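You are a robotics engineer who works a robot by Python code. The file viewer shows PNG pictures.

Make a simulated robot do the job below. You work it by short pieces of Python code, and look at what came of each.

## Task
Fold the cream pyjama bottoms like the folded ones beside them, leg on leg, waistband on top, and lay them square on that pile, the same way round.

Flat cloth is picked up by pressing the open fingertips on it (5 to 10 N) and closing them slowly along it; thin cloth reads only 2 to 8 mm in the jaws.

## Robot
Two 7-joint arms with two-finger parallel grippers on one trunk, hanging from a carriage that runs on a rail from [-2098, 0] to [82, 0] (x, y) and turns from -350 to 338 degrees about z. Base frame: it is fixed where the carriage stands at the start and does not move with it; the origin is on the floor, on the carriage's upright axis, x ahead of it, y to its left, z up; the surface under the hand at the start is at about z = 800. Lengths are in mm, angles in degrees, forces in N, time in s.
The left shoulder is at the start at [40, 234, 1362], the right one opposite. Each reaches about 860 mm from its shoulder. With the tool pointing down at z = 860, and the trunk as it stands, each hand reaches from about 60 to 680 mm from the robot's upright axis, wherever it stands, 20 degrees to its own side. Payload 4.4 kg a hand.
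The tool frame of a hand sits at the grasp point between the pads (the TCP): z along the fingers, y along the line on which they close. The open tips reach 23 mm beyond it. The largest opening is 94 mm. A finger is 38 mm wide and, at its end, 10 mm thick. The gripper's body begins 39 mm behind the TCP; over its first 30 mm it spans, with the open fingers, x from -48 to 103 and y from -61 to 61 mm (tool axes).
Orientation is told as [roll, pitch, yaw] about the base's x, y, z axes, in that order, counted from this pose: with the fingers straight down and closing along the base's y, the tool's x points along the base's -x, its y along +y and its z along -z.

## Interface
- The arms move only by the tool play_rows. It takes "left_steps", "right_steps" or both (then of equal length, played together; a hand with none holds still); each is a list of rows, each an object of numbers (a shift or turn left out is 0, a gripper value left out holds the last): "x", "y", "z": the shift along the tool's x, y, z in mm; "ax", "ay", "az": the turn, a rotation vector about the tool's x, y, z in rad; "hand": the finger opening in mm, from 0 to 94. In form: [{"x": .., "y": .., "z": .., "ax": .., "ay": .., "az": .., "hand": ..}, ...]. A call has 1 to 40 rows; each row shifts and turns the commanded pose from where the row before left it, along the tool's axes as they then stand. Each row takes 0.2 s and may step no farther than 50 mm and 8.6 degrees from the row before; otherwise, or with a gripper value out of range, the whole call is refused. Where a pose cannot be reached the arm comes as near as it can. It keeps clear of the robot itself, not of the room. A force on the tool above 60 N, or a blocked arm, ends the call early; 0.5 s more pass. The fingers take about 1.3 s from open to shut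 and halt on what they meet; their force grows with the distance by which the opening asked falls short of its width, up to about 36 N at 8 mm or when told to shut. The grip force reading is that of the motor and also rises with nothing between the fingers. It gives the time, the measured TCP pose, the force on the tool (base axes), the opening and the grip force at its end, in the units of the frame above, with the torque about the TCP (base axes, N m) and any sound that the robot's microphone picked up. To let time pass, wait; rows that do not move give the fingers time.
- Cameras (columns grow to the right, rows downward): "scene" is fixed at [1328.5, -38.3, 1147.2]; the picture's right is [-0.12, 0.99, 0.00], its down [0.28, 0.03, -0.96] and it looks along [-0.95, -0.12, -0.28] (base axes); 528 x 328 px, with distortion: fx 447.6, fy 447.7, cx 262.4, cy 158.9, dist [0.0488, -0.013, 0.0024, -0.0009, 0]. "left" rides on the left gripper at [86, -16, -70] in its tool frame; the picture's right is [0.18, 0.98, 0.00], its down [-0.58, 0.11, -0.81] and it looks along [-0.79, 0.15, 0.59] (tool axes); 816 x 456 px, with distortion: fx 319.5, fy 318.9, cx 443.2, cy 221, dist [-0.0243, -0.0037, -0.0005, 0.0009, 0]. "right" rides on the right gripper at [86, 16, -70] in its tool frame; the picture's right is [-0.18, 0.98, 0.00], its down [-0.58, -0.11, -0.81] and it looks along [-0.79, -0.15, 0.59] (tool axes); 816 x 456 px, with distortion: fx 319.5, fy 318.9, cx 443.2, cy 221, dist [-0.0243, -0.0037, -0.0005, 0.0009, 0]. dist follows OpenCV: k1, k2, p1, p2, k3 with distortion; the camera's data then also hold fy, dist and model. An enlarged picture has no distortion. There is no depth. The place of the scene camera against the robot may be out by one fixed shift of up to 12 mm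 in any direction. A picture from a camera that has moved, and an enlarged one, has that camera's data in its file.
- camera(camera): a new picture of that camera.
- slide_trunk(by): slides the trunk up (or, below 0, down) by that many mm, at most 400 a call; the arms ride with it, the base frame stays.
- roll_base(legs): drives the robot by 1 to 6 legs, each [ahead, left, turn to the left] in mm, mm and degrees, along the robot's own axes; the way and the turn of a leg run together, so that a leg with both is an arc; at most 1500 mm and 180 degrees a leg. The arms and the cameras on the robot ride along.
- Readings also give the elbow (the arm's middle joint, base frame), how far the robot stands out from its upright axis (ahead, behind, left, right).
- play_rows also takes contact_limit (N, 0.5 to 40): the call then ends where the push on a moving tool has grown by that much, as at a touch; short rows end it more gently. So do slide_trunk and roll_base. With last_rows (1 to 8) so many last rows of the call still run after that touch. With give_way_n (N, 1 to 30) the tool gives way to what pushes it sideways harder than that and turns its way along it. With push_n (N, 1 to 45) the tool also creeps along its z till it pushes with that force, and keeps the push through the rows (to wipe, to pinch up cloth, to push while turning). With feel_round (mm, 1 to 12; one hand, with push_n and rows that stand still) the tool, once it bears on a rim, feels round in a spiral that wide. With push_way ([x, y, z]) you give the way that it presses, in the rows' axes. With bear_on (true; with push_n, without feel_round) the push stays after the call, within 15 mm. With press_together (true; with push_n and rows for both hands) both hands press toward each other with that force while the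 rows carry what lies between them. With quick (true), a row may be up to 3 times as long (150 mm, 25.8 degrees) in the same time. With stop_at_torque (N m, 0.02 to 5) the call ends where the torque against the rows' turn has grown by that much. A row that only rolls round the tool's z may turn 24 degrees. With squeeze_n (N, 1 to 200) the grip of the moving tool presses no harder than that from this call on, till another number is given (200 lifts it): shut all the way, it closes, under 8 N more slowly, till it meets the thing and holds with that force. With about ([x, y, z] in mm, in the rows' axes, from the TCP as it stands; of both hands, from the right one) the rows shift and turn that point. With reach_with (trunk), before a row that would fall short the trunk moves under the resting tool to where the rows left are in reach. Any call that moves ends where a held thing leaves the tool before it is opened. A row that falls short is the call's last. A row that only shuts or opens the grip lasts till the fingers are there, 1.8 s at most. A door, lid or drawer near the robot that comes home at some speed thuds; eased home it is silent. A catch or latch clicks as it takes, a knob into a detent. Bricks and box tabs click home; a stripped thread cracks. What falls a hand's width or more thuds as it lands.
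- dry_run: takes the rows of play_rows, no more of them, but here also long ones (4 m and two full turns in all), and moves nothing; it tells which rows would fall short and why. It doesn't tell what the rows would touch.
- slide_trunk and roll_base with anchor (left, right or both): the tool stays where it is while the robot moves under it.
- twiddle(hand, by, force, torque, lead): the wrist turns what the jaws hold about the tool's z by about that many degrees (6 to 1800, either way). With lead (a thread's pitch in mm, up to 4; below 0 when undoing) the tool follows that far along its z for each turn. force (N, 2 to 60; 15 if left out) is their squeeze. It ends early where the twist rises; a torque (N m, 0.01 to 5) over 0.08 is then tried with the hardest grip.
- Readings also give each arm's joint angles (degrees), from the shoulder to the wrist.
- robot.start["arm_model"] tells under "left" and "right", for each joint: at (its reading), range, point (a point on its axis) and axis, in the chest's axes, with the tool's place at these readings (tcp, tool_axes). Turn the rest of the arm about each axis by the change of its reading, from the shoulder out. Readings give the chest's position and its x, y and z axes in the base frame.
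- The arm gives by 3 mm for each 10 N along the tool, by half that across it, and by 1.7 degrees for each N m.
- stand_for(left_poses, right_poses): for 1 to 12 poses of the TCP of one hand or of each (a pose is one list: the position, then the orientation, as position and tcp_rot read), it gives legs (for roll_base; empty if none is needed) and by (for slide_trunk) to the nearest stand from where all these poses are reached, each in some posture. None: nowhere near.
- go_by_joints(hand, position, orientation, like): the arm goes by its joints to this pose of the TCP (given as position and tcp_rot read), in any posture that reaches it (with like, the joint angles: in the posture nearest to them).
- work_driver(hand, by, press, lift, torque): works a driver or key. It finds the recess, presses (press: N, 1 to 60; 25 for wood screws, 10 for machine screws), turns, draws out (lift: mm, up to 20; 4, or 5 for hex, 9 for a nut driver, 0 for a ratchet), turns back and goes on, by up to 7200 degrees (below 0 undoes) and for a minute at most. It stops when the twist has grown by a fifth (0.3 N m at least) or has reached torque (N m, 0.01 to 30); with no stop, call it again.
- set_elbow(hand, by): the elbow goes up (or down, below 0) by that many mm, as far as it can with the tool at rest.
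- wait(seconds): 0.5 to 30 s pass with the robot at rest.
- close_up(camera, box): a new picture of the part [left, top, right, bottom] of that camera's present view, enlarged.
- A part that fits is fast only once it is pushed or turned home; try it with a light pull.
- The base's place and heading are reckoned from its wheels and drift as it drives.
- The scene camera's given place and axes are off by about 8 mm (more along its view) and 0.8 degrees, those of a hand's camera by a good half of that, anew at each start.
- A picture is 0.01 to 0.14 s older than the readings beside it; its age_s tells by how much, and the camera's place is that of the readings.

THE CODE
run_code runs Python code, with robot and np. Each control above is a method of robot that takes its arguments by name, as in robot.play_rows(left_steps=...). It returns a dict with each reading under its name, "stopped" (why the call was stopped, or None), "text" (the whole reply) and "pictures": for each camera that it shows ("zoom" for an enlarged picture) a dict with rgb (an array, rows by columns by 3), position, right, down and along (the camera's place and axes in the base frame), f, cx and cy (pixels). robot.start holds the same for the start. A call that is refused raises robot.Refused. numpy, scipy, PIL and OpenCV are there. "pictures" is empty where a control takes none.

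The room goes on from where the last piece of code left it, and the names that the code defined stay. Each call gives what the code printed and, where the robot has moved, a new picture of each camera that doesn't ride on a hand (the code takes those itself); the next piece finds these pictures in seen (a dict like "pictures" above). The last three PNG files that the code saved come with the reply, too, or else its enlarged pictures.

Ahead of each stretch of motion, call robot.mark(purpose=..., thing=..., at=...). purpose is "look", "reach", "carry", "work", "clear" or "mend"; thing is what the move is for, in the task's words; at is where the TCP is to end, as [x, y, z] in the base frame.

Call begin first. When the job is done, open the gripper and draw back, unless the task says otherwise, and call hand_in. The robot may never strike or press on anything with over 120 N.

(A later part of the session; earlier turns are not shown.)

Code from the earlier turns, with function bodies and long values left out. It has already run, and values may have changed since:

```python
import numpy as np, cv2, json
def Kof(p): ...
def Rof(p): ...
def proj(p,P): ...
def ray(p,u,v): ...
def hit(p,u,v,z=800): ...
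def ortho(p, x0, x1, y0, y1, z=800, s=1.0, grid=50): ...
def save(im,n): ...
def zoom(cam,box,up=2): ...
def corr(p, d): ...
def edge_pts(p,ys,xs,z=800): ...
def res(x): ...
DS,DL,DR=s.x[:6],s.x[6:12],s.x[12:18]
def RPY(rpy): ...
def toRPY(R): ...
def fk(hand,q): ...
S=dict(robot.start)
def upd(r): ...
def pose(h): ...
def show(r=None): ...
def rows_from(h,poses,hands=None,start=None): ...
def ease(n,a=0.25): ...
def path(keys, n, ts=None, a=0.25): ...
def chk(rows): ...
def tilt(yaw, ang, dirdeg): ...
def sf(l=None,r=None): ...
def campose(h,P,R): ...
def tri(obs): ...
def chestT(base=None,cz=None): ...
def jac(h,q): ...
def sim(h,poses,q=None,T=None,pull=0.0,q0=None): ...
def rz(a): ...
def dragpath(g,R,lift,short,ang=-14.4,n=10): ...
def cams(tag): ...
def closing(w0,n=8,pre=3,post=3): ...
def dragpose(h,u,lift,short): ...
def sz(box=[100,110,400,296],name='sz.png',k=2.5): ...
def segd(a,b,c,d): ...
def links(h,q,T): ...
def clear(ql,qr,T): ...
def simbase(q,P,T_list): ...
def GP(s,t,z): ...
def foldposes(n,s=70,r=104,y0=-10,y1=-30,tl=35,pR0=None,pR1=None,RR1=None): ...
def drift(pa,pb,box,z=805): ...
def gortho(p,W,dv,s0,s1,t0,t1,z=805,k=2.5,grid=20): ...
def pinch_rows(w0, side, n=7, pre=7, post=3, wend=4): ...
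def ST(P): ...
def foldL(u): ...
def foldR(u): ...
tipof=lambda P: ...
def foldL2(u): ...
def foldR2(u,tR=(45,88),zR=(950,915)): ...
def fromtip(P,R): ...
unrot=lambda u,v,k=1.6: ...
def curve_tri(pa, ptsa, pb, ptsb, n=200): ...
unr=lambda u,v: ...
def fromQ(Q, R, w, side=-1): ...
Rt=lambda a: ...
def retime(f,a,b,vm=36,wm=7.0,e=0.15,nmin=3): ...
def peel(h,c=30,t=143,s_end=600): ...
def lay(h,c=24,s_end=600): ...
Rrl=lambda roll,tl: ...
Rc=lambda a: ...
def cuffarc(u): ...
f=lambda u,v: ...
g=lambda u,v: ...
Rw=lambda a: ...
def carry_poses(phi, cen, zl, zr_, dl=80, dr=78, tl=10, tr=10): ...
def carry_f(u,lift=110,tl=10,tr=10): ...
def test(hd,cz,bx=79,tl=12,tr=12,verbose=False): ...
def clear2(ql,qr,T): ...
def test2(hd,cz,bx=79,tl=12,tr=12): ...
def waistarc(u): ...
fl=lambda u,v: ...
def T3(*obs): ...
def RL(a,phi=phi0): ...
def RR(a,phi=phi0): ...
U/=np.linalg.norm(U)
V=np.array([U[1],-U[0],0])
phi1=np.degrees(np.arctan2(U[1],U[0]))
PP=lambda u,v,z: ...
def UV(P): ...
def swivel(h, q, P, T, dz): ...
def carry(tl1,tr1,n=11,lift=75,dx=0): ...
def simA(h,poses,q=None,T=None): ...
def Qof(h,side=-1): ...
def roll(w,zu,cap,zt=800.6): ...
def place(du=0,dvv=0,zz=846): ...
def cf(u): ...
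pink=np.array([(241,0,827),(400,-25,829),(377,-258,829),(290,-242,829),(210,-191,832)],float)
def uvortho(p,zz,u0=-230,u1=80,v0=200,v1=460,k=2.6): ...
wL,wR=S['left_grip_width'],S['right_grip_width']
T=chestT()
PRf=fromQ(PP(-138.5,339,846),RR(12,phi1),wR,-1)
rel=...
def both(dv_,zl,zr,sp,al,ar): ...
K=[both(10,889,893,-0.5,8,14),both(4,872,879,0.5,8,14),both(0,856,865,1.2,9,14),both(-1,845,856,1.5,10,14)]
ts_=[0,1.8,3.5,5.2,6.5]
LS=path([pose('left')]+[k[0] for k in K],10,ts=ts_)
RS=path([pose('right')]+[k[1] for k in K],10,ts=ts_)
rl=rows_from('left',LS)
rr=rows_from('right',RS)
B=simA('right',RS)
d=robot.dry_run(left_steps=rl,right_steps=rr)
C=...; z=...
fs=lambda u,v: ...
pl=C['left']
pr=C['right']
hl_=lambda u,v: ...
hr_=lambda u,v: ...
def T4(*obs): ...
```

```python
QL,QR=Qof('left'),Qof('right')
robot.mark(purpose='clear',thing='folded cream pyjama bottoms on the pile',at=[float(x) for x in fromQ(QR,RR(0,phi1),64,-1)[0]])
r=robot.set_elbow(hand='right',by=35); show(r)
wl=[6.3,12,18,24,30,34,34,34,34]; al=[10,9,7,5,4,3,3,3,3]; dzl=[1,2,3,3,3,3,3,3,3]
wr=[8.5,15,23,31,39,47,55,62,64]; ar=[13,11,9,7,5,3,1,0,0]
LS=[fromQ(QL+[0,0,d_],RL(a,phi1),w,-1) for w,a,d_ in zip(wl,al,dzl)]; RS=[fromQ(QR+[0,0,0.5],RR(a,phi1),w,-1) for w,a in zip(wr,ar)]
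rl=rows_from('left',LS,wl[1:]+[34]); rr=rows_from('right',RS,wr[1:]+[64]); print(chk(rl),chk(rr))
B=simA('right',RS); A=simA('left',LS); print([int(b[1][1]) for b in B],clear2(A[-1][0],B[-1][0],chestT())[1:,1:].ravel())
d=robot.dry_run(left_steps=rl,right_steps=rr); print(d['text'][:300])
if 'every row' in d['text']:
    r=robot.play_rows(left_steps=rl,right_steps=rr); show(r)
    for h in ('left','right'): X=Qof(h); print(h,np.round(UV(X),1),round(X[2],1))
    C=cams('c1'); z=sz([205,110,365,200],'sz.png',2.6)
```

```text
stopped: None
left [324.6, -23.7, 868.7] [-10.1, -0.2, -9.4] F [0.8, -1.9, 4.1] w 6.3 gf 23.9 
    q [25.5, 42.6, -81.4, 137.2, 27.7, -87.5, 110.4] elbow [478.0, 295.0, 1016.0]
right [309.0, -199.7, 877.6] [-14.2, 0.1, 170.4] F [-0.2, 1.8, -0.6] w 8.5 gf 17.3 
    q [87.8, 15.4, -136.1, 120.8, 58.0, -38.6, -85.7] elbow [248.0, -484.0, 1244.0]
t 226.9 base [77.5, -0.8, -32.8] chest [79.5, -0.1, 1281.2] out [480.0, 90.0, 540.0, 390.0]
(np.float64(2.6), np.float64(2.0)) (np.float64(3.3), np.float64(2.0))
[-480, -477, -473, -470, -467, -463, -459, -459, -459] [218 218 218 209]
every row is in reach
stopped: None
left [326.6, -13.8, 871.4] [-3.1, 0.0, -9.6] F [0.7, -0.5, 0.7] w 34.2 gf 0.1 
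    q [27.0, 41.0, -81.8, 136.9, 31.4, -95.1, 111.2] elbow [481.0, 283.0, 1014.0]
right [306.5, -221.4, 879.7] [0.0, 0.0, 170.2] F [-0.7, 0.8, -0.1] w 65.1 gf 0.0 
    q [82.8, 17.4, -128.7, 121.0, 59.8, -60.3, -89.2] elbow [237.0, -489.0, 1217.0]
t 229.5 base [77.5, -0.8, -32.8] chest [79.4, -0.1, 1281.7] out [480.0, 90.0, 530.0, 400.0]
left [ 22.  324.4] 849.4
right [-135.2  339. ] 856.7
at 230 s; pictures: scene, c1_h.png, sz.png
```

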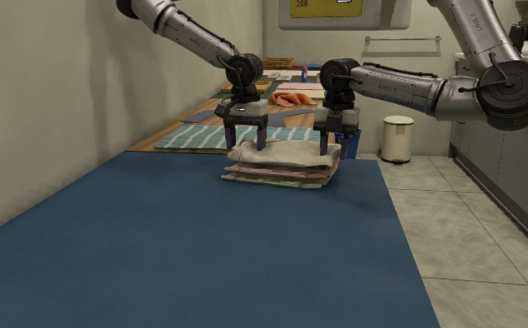

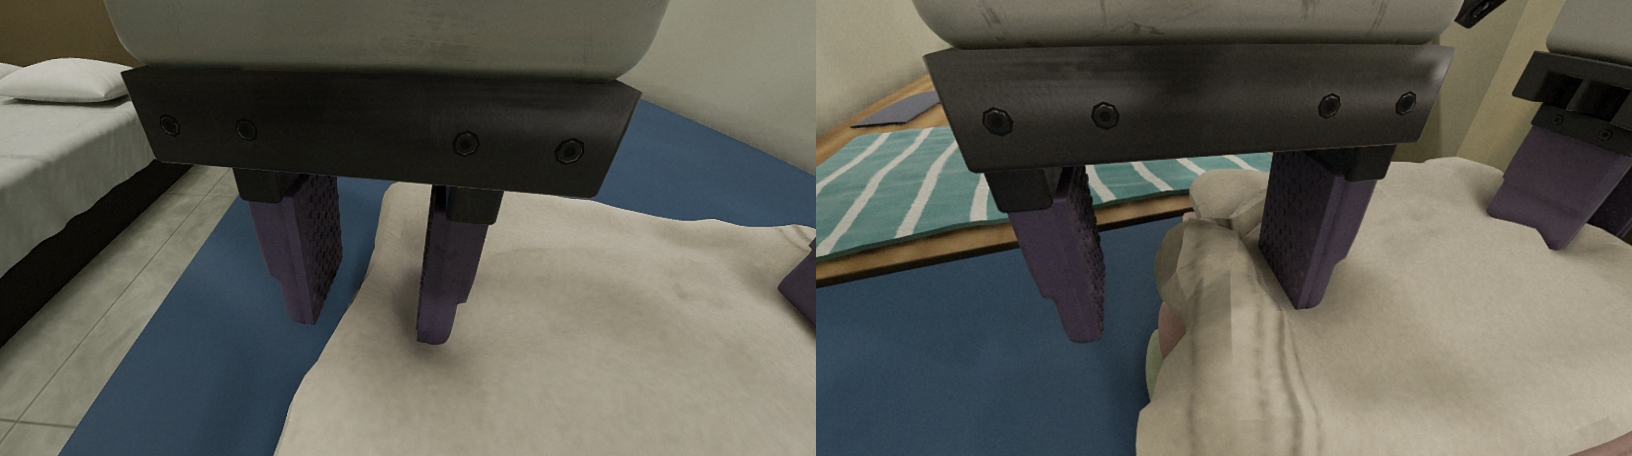

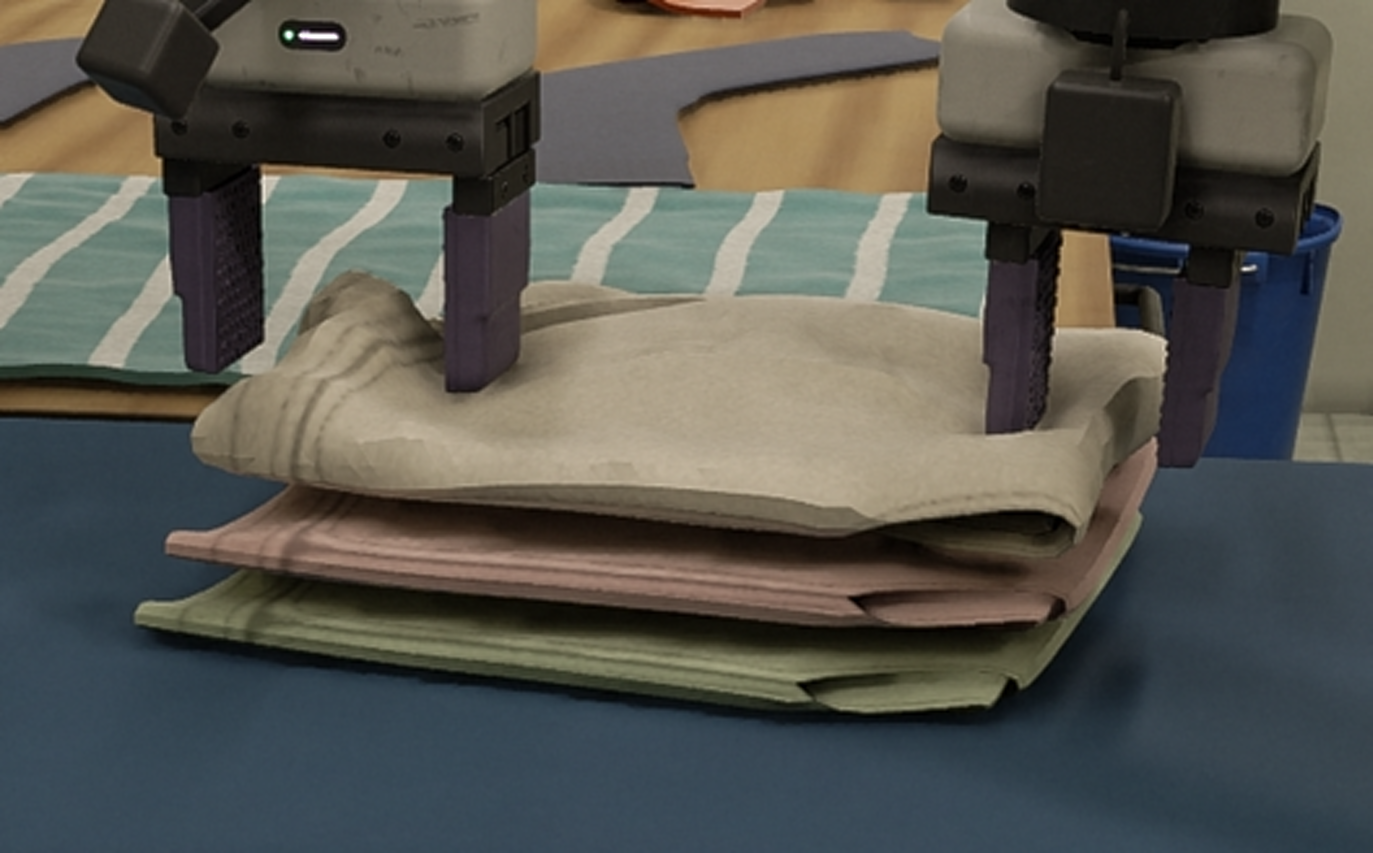

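```python
zs=sz([215,130,285,175],'sz.png',2.6)
zr=corr(zoom('right',[300,0,540,290]),DR)
save(cv2.resize(zr['rgb'][::-1,::-1],None,fx=1.7,fy=1.7,interpolation=cv2.INTER_CUBIC),'g2.png')
zr2=corr(zoom('right',[380,130,540,290]),DR)
save(cv2.resize(zr2['rgb'][::-1,::-1],None,fx=1.7,fy=1.7,interpolation=cv2.INTER_CUBIC),'g1.png')
```

```text
at 230 s; pictures: sz.png, g2.png, g1.png
```

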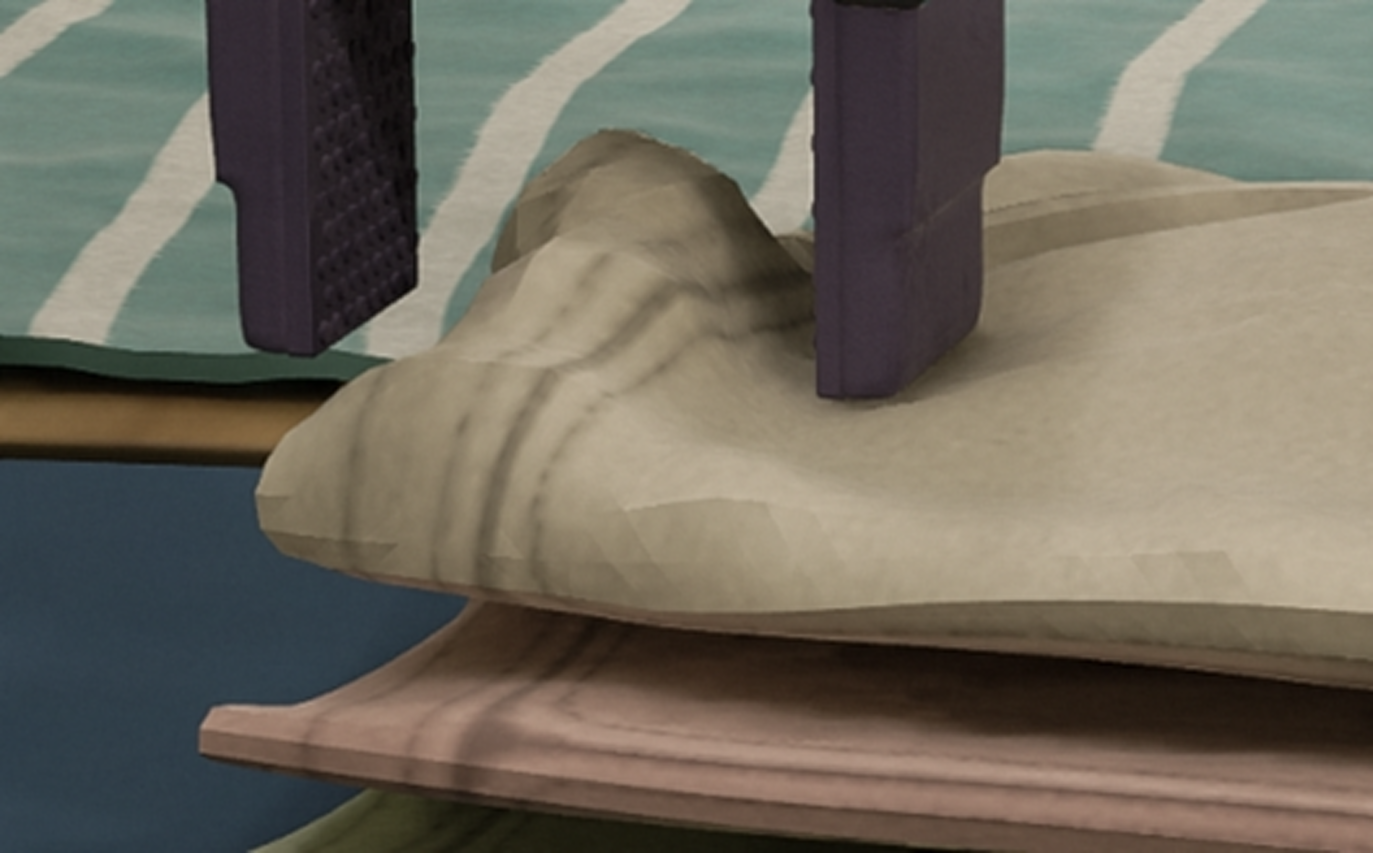

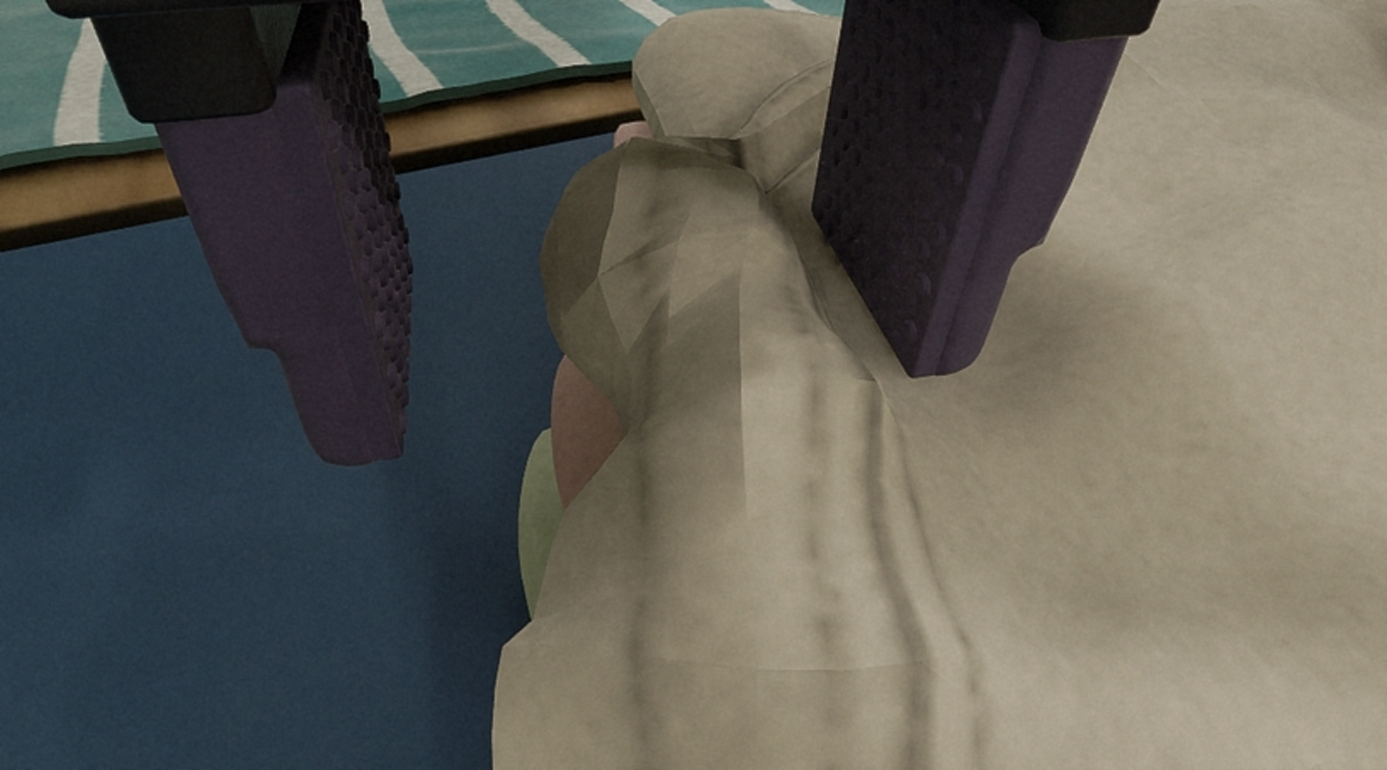

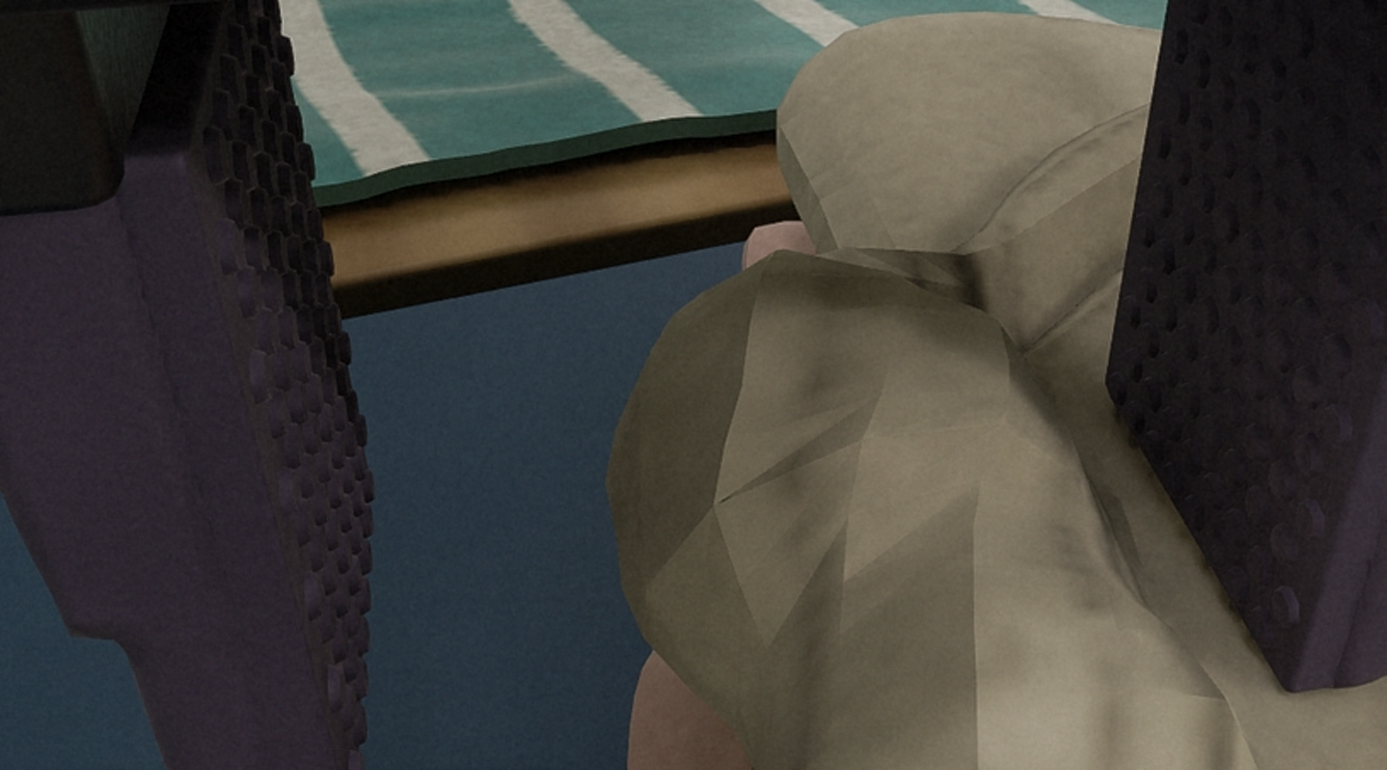

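```python
QL,QR=Qof('left'),Qof('right')
seq=[(-135.5,857,-1),(-138,857.5,-3),(-143,858,-5),(-149,858.5,-7),(-156,858.5,-9),(-163,858,-11),(-170,857,-13),(-176,856,-14),(-180,856,-15)]
RS=[fromQ(PP(u_,336,zz),RR(a,phi1),62,-1) for u_,zz,a in seq]
LS=[fromQ(QL+[0,0,-min(3,1.5*(i+1))],RL(3,phi1),34,-1) for i in range(len(seq))]
rl=rows_from('left',LS); rr=rows_from('right',RS,[62]*len(RS)); print(chk(rl),chk(rr))
B=simA('right',RS); A=simA('left',LS); print([int(b[1][1]) for b in B],clear2(A[-1][0],B[-1][0],chestT())[1:,1:].ravel())
d=robot.dry_run(left_steps=rl,right_steps=rr); print(d['text'][:300])
if 'every row' in d['text']:
    robot.mark(purpose='work',thing='smooth the waistband of the cream pyjama bottoms flat on the pile',at=[float(x) for x in RS[-1][0]])
    r=robot.play_rows(left_steps=rl,right_steps=rr); show(r)
    for h in ('left','right'): X=Qof(h); print(h,np.round(UV(X),1),round(X[2],1))
    C=cams('c2'); z=sz([205,110,365,200],'sz.png',2.6); zs=sz([215,130,285,175],'sz2.png',2.0)
```

```text
(np.float64(1.5), np.float64(0.1)) (np.float64(6.1), np.float64(2.0))
[-485, -482, -479, -478, -477, -475, -474, -475, -474] [211 211 211 211]
every row is in reach
stopped: None
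left [326.7, -13.9, 868.6] [-3.1, 0.0, -9.6] F [0.2, -0.2, 0.8] w 34.2 gf 0.2 
    q [26.9, 41.0, -81.9, 136.4, 31.2, -94.7, 111.1] elbow [480.0, 284.1, 1013.0]
right [298.0, -257.1, 885.8] [15.1, -0.1, 170.8] F [-0.3, 0.3, 0.9] w 62.2 gf 0.1 
    q [83.6, 15.9, -129.8, 121.3, 60.4, -74.6, -88.1] elbow [245.0, -483.0, 1221.0]
t 231.9 base [77.5, -0.8, -32.8] chest [79.5, 0.0, 1281.8] out [480.0, 90.0, 530.0, 390.0]
left [ 21.9 324.5] 846.6
right [-180.4  336.2] 855.5
at 232 s; pictures: scene, c2_h.png, sz.png, sz2.png
```

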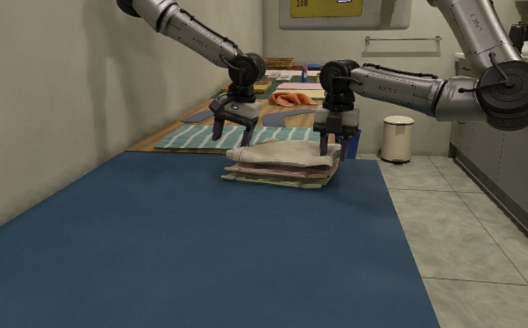

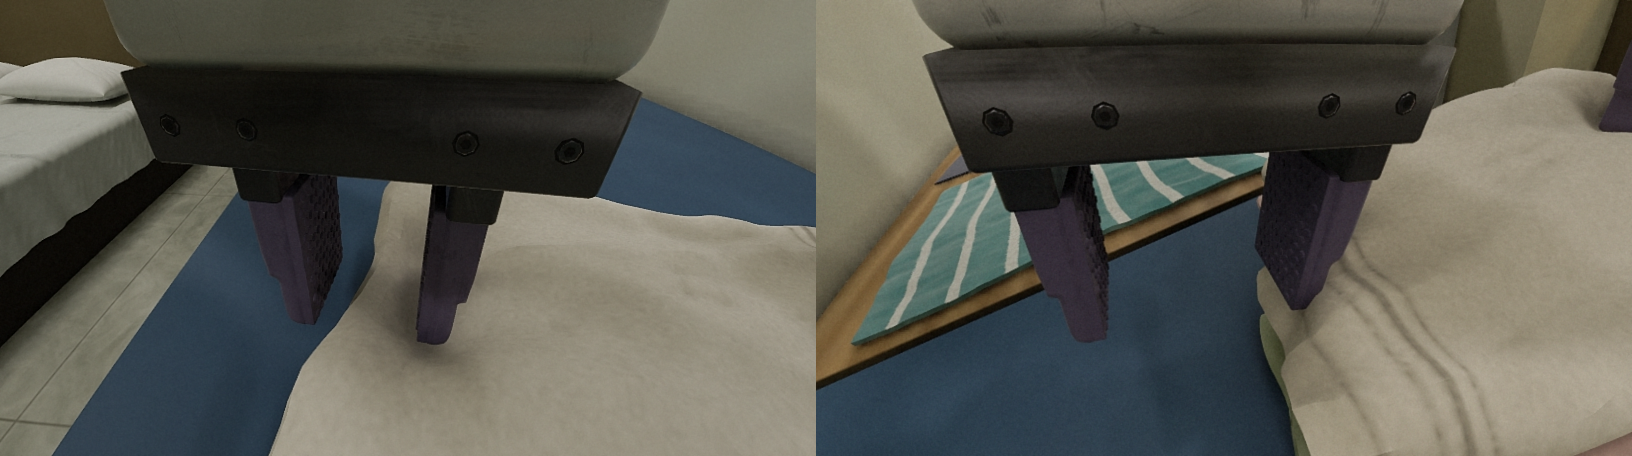

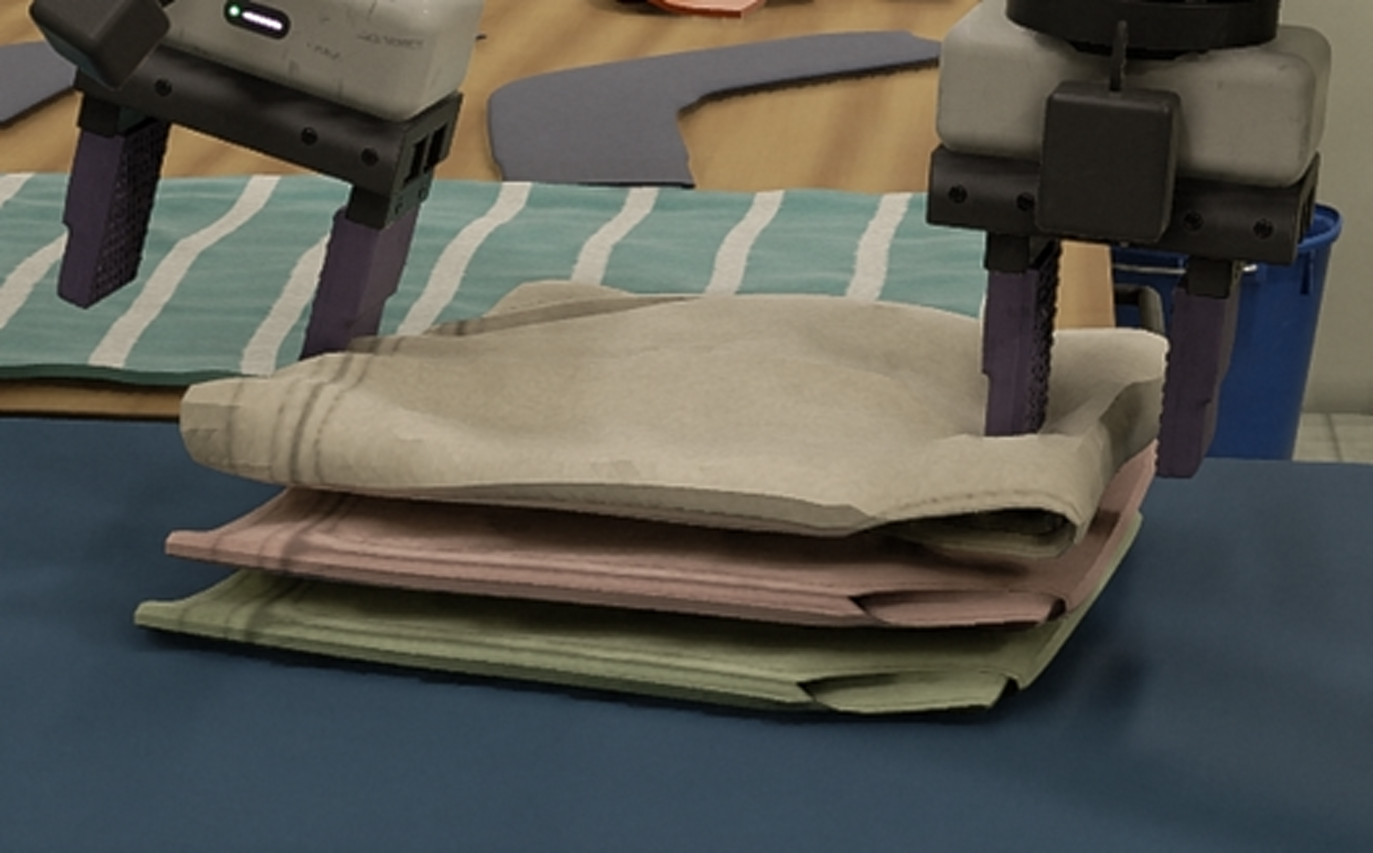

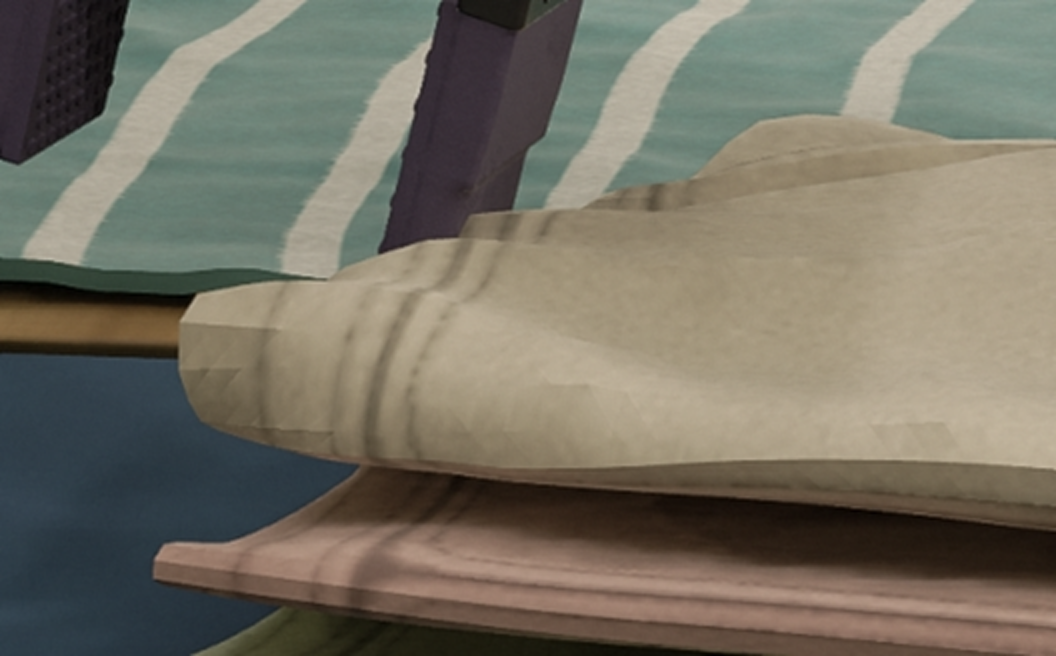

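```python
PL_,PR_=pose('left'),pose('right')
LK=[PL_,(PL_[0]+[1,3,22],PL_[1]),(PL_[0]+[35,30,55],tilt(-18,2,phi1+180)),(np.array([480,95,975.]),RPY([0,0,-45]))]
RK=[PR_,(PR_[0]+[0,-1,25],PR_[1]),(PR_[0]+[20,28,80],RR(-8,phi1)),(np.array([402,-150,1058.]),RPY([0,0,170.5]))]
LS=path(LK,12,ts=[0,1.5,3.5,9]); RS=path(RK,12,ts=[0,1.5,3.8,9])
hl=[34,34,40,50,60,70]+[80]*6; hr=[62,62,66,72,80,88]+[90]*6
rl=rows_from('left',LS,hl); rr=rows_from('right',RS,hr); print(chk(rl),chk(rr))
B=simA('right',RS); A=simA('left',LS); T=chestT(); print([int(b[1][1]) for b in B],[clear(a[0],b[0],T) for a,b in zip(A,B)],[round(a[0][3]) for a in A],np.round(B[-1][0]))
d=robot.dry_run(left_steps=rl,right_steps=rr); print(d['text'][:400])
if 'every row' in d['text']:
    robot.mark(purpose='clear',thing='folded cream pyjama bottoms on the pile',at=[float(x) for x in RS[-1][0]])
    r=robot.play_rows(left_steps=rl,right_steps=rr); show(r)
    C=cams('c3'); z=sz([205,110,365,200],'sz.png',2.6)
    save(uvortho(C['right'],855,k=3.2),'g3.png')
```

```text
(np.float64(27.9), np.float64(4.5)) (np.float64(29.2), np.float64(2.8))
[-483, -485, -489, -492, -490, -485, -479, -471, -462, -452, -445, -441] [(213, 324), (214, 319), (219, 312), (229, 315), (231, 332), (236, 336), (241, 334), (247, 335), (253, 340), (256, 347), (257, 353), (257, 356)] [137, 138, 140, 143, 143, 143, 143, 143, 143, 143, 143, 142] [  96.    8. -106.  116.   89.  -74.  -97.]
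left hand would fall short: row 5, 6, 7, 8, 9, 10 (row 5: joint 4 at its end (1 is at the shoulder); short by 9.0 mm and 1.0 degrees; another posture of the arm reaches the last pose; with reach_with the robot looks for a place from which the rows are in reach)
at 232 s; pictures: scene
```

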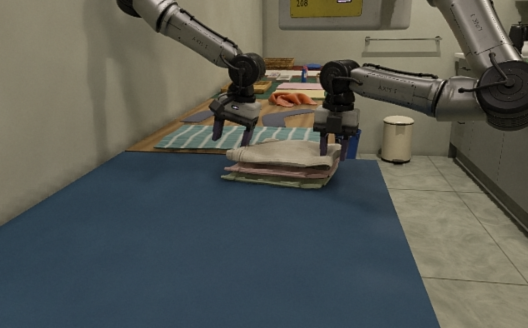

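```python
LK=[PL_,(PL_[0]+[1,1,21],PL_[1]),(PL_[0]+[55,8,48],tilt(-16,1,phi1+180)),(np.array([530,55,960.]),RPY([0,0,-45]))]
LS=path(LK,12,ts=[0,1.5,3.8,9])
rl=rows_from('left',LS,hl); print(chk(rl),chk(rr))
A=simA('left',LS); print([clear(a[0],b[0],T) for a,b in zip(A,B)],[round(a[0][3]) for a in A])
d=robot.dry_run(left_steps=rl,right_steps=rr); print(d['text'][:400])
if 'every row' in d['text']:
    robot.mark(purpose='clear',thing='folded cream pyjama bottoms on the pile',at=[float(x) for x in RS[-1][0]])
    r=robot.play_rows(left_steps=rl,right_steps=rr); show(r)
    C=cams('c3'); z=sz([205,110,365,200],'sz.png',2.6)
    save(uvortho(C['right'],855,k=3.2),'g3.png')
```

```text
(np.float64(30.0), np.float64(5.1)) (np.float64(29.2), np.float64(2.8))
[(212, 324), (213, 319), (216, 313), (217, 322), (217, 340), (218, 336), (221, 334), (225, 335), (230, 340), (236, 347), (240, 353), (242, 356)] [137, 138, 140, 140, 140, 139, 138, 137, 135, 133, 132, 131]
every row is in reach
stopped: None
left [529.9, 55.2, 959.8] [0.1, 0.0, -44.9] F [-0.2, 0.2, 1.1] w 79.7 gf 0.0 
    q [46.5, 66.6, -71.3, 130.8, 63.3, -84.5, 51.0] elbow [535.0, 379.0, 1168.0]
right [401.7, -150.7, 1058.7] [-0.1, -0.1, 170.4] F [-0.9, -0.4, -0.6] w 91.1 gf 0.1 
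    q [95.3, 8.4, -105.4, 115.8, 88.4, -74.4, -96.6] elbow [284.0, -443.0, 1308.0]
t 234.9 base [77.5, -0.8, -32.8] chest [79.3, -0.2, 1281.9] out [480.0, 90.0, 640.0, 330.0]
at 235 s; pictures: scene, c3_h.png, sz.png, g3.png
```

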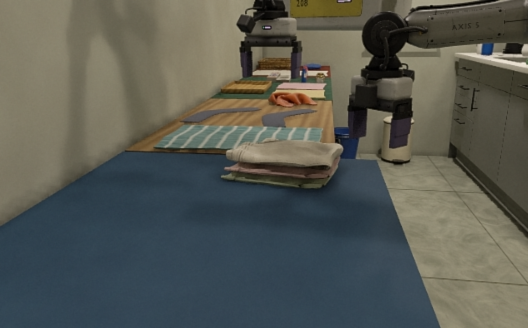

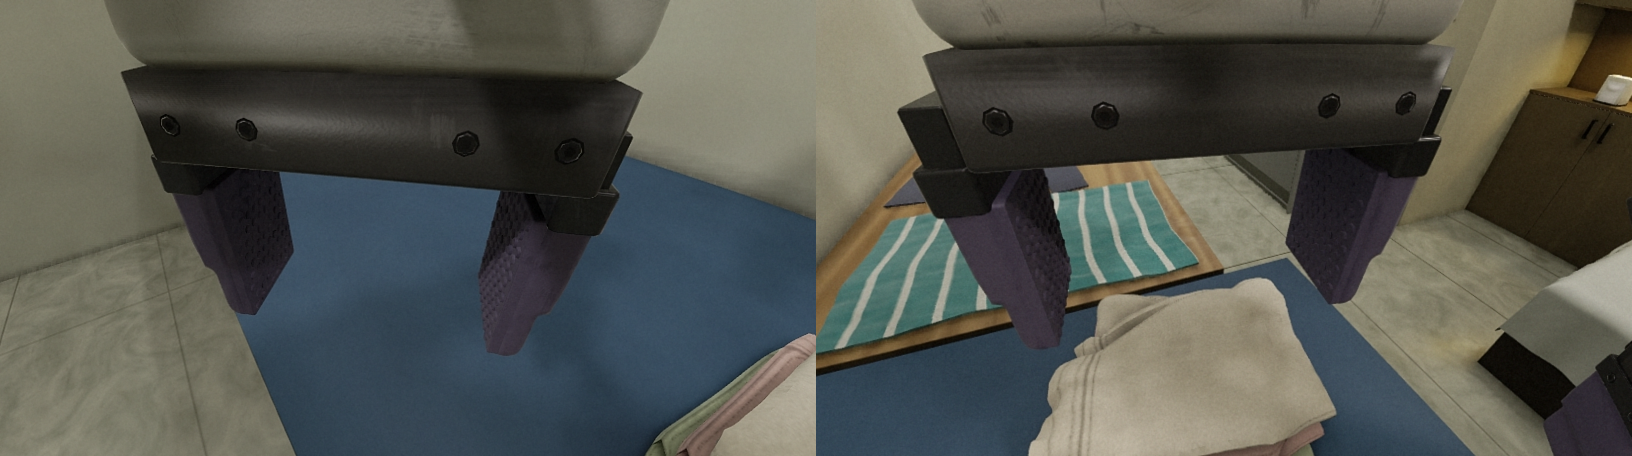

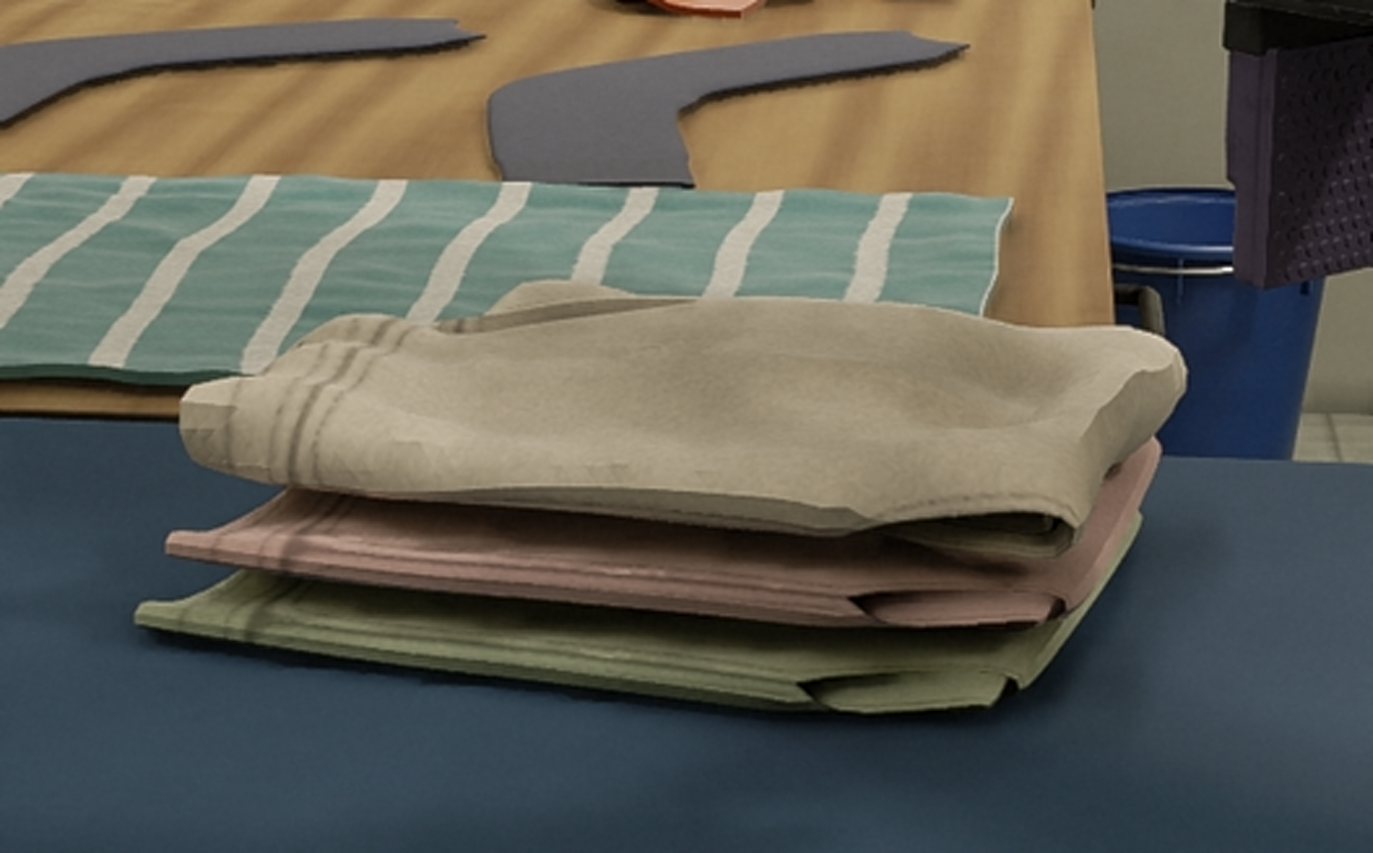

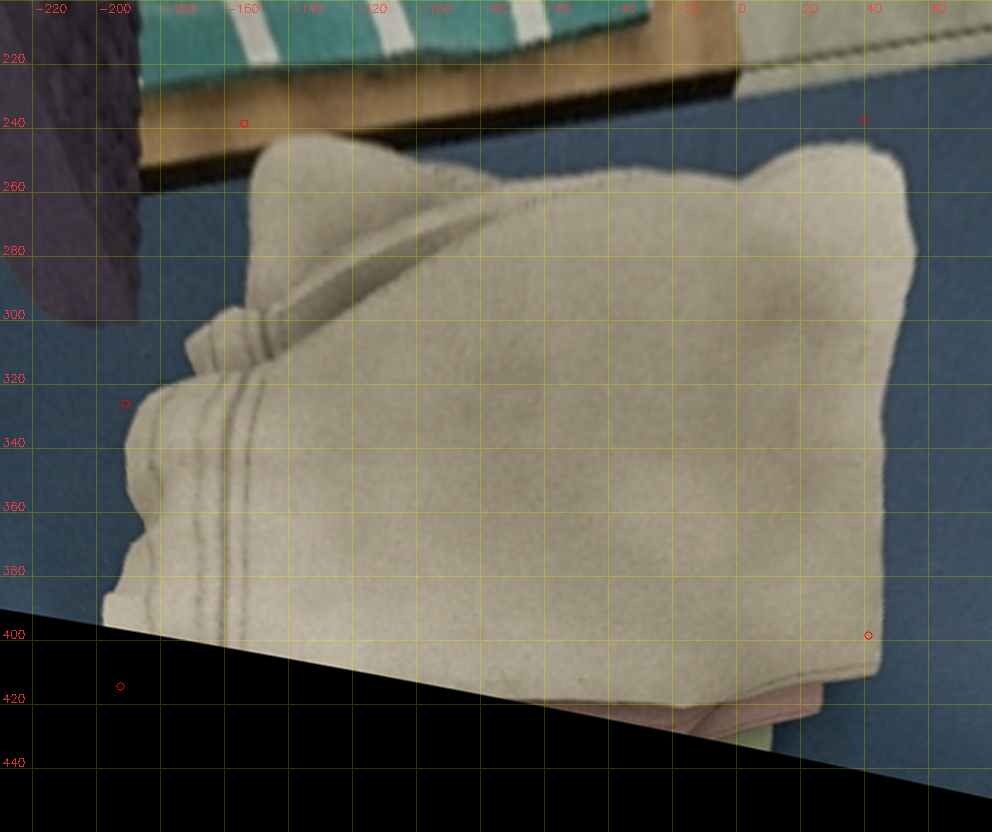

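```python
pr=C['right']; pl=C['left']
for nm,a,b in [('fold inner',(1077,512),(1335,412)),('fold outer',(1160,338),(1270,280)),('fold2 outer',(540,283),(1112,296)),('crotch',(850,518),(1272,445)),('waist seam top',(188,385),(1030,447)),('waist outer',(345,316),(1075,362))]:
    print(nm,end=' '); T4((z,fs(*a)),(pr,hr_(*b)))
print(np.round([UV(p) for p in pink]))
s0=robot.start['pictures']['scene']['rgb']; s1=C['scene_raw']['rgb']
crop=lambda im:cv2.resize(im[60:230,110:420],None,fx=2.6,fy=2.6,interpolation=cv2.INTER_CUBIC)
save(np.hstack([crop(s0),crop(s1)]),'cmp.png')
zr=corr(zoom('right',[280,0,620,190]),DR)
save(cv2.resize(zr['rgb'][::-1,::-1],None,fx=1.6,fy=1.6,interpolation=cv2.INTER_CUBIC),'g2.png')
```

```text
fold inner [ 45. 408.] 853 [0.5, 0.5]
fold outer [ 46. 259.] 861 [1.5, 1.5]
fold2 outer [-137.  252.] 862 [2.1, 2.1]
crotch [-12. 419.] 849 [3.1, 3.1]
waist seam top [-195.  394.] 864 [0.5, 0.5]
waist outer [-169.  333.] 870 [2.8, 2.8]
[[  40.  238.]
 [  41.  399.]
 [-192.  414.]
 [-191.  326.]
 [-154.  239.]]
at 235 s; pictures: cmp.png, g2.png
```

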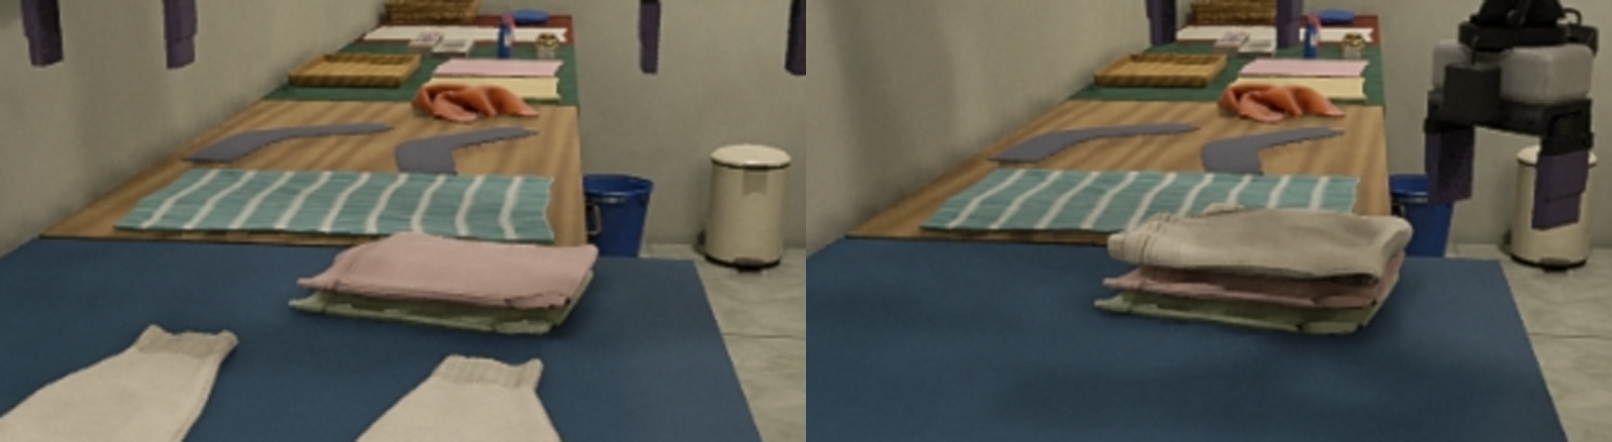

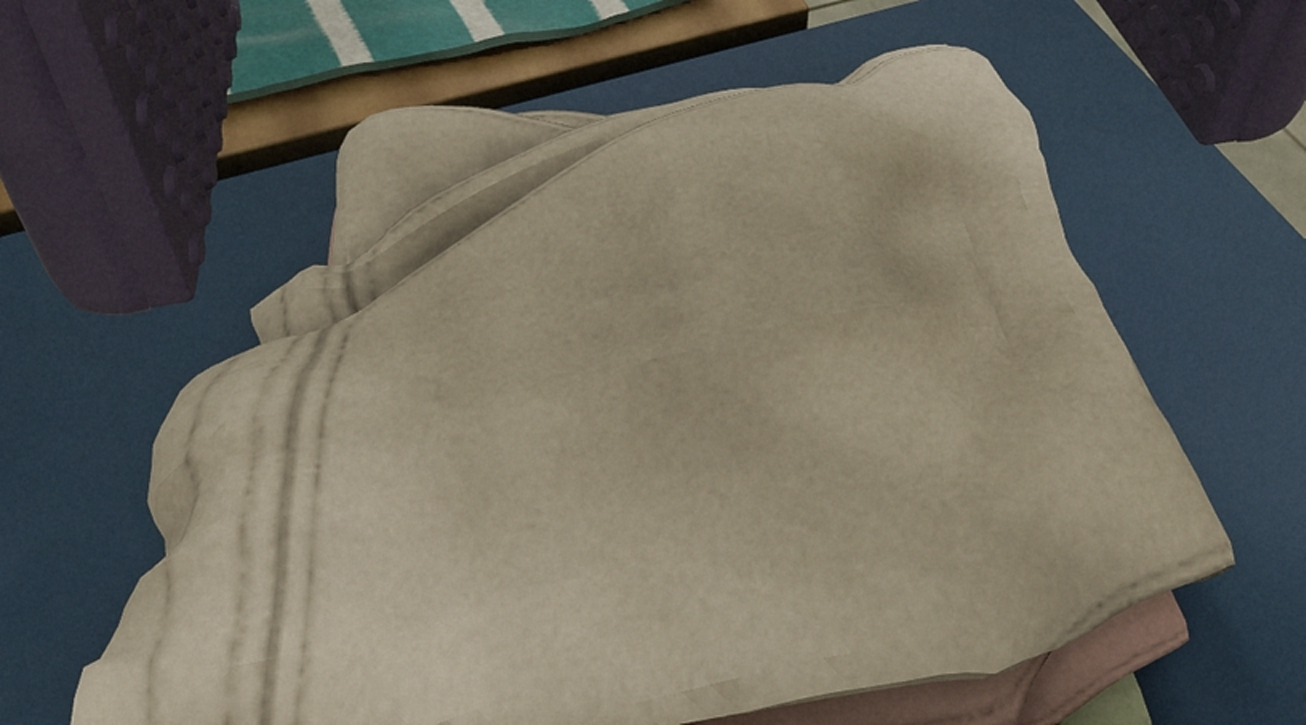

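Request:
hand_in()

```text
Handed in.
```

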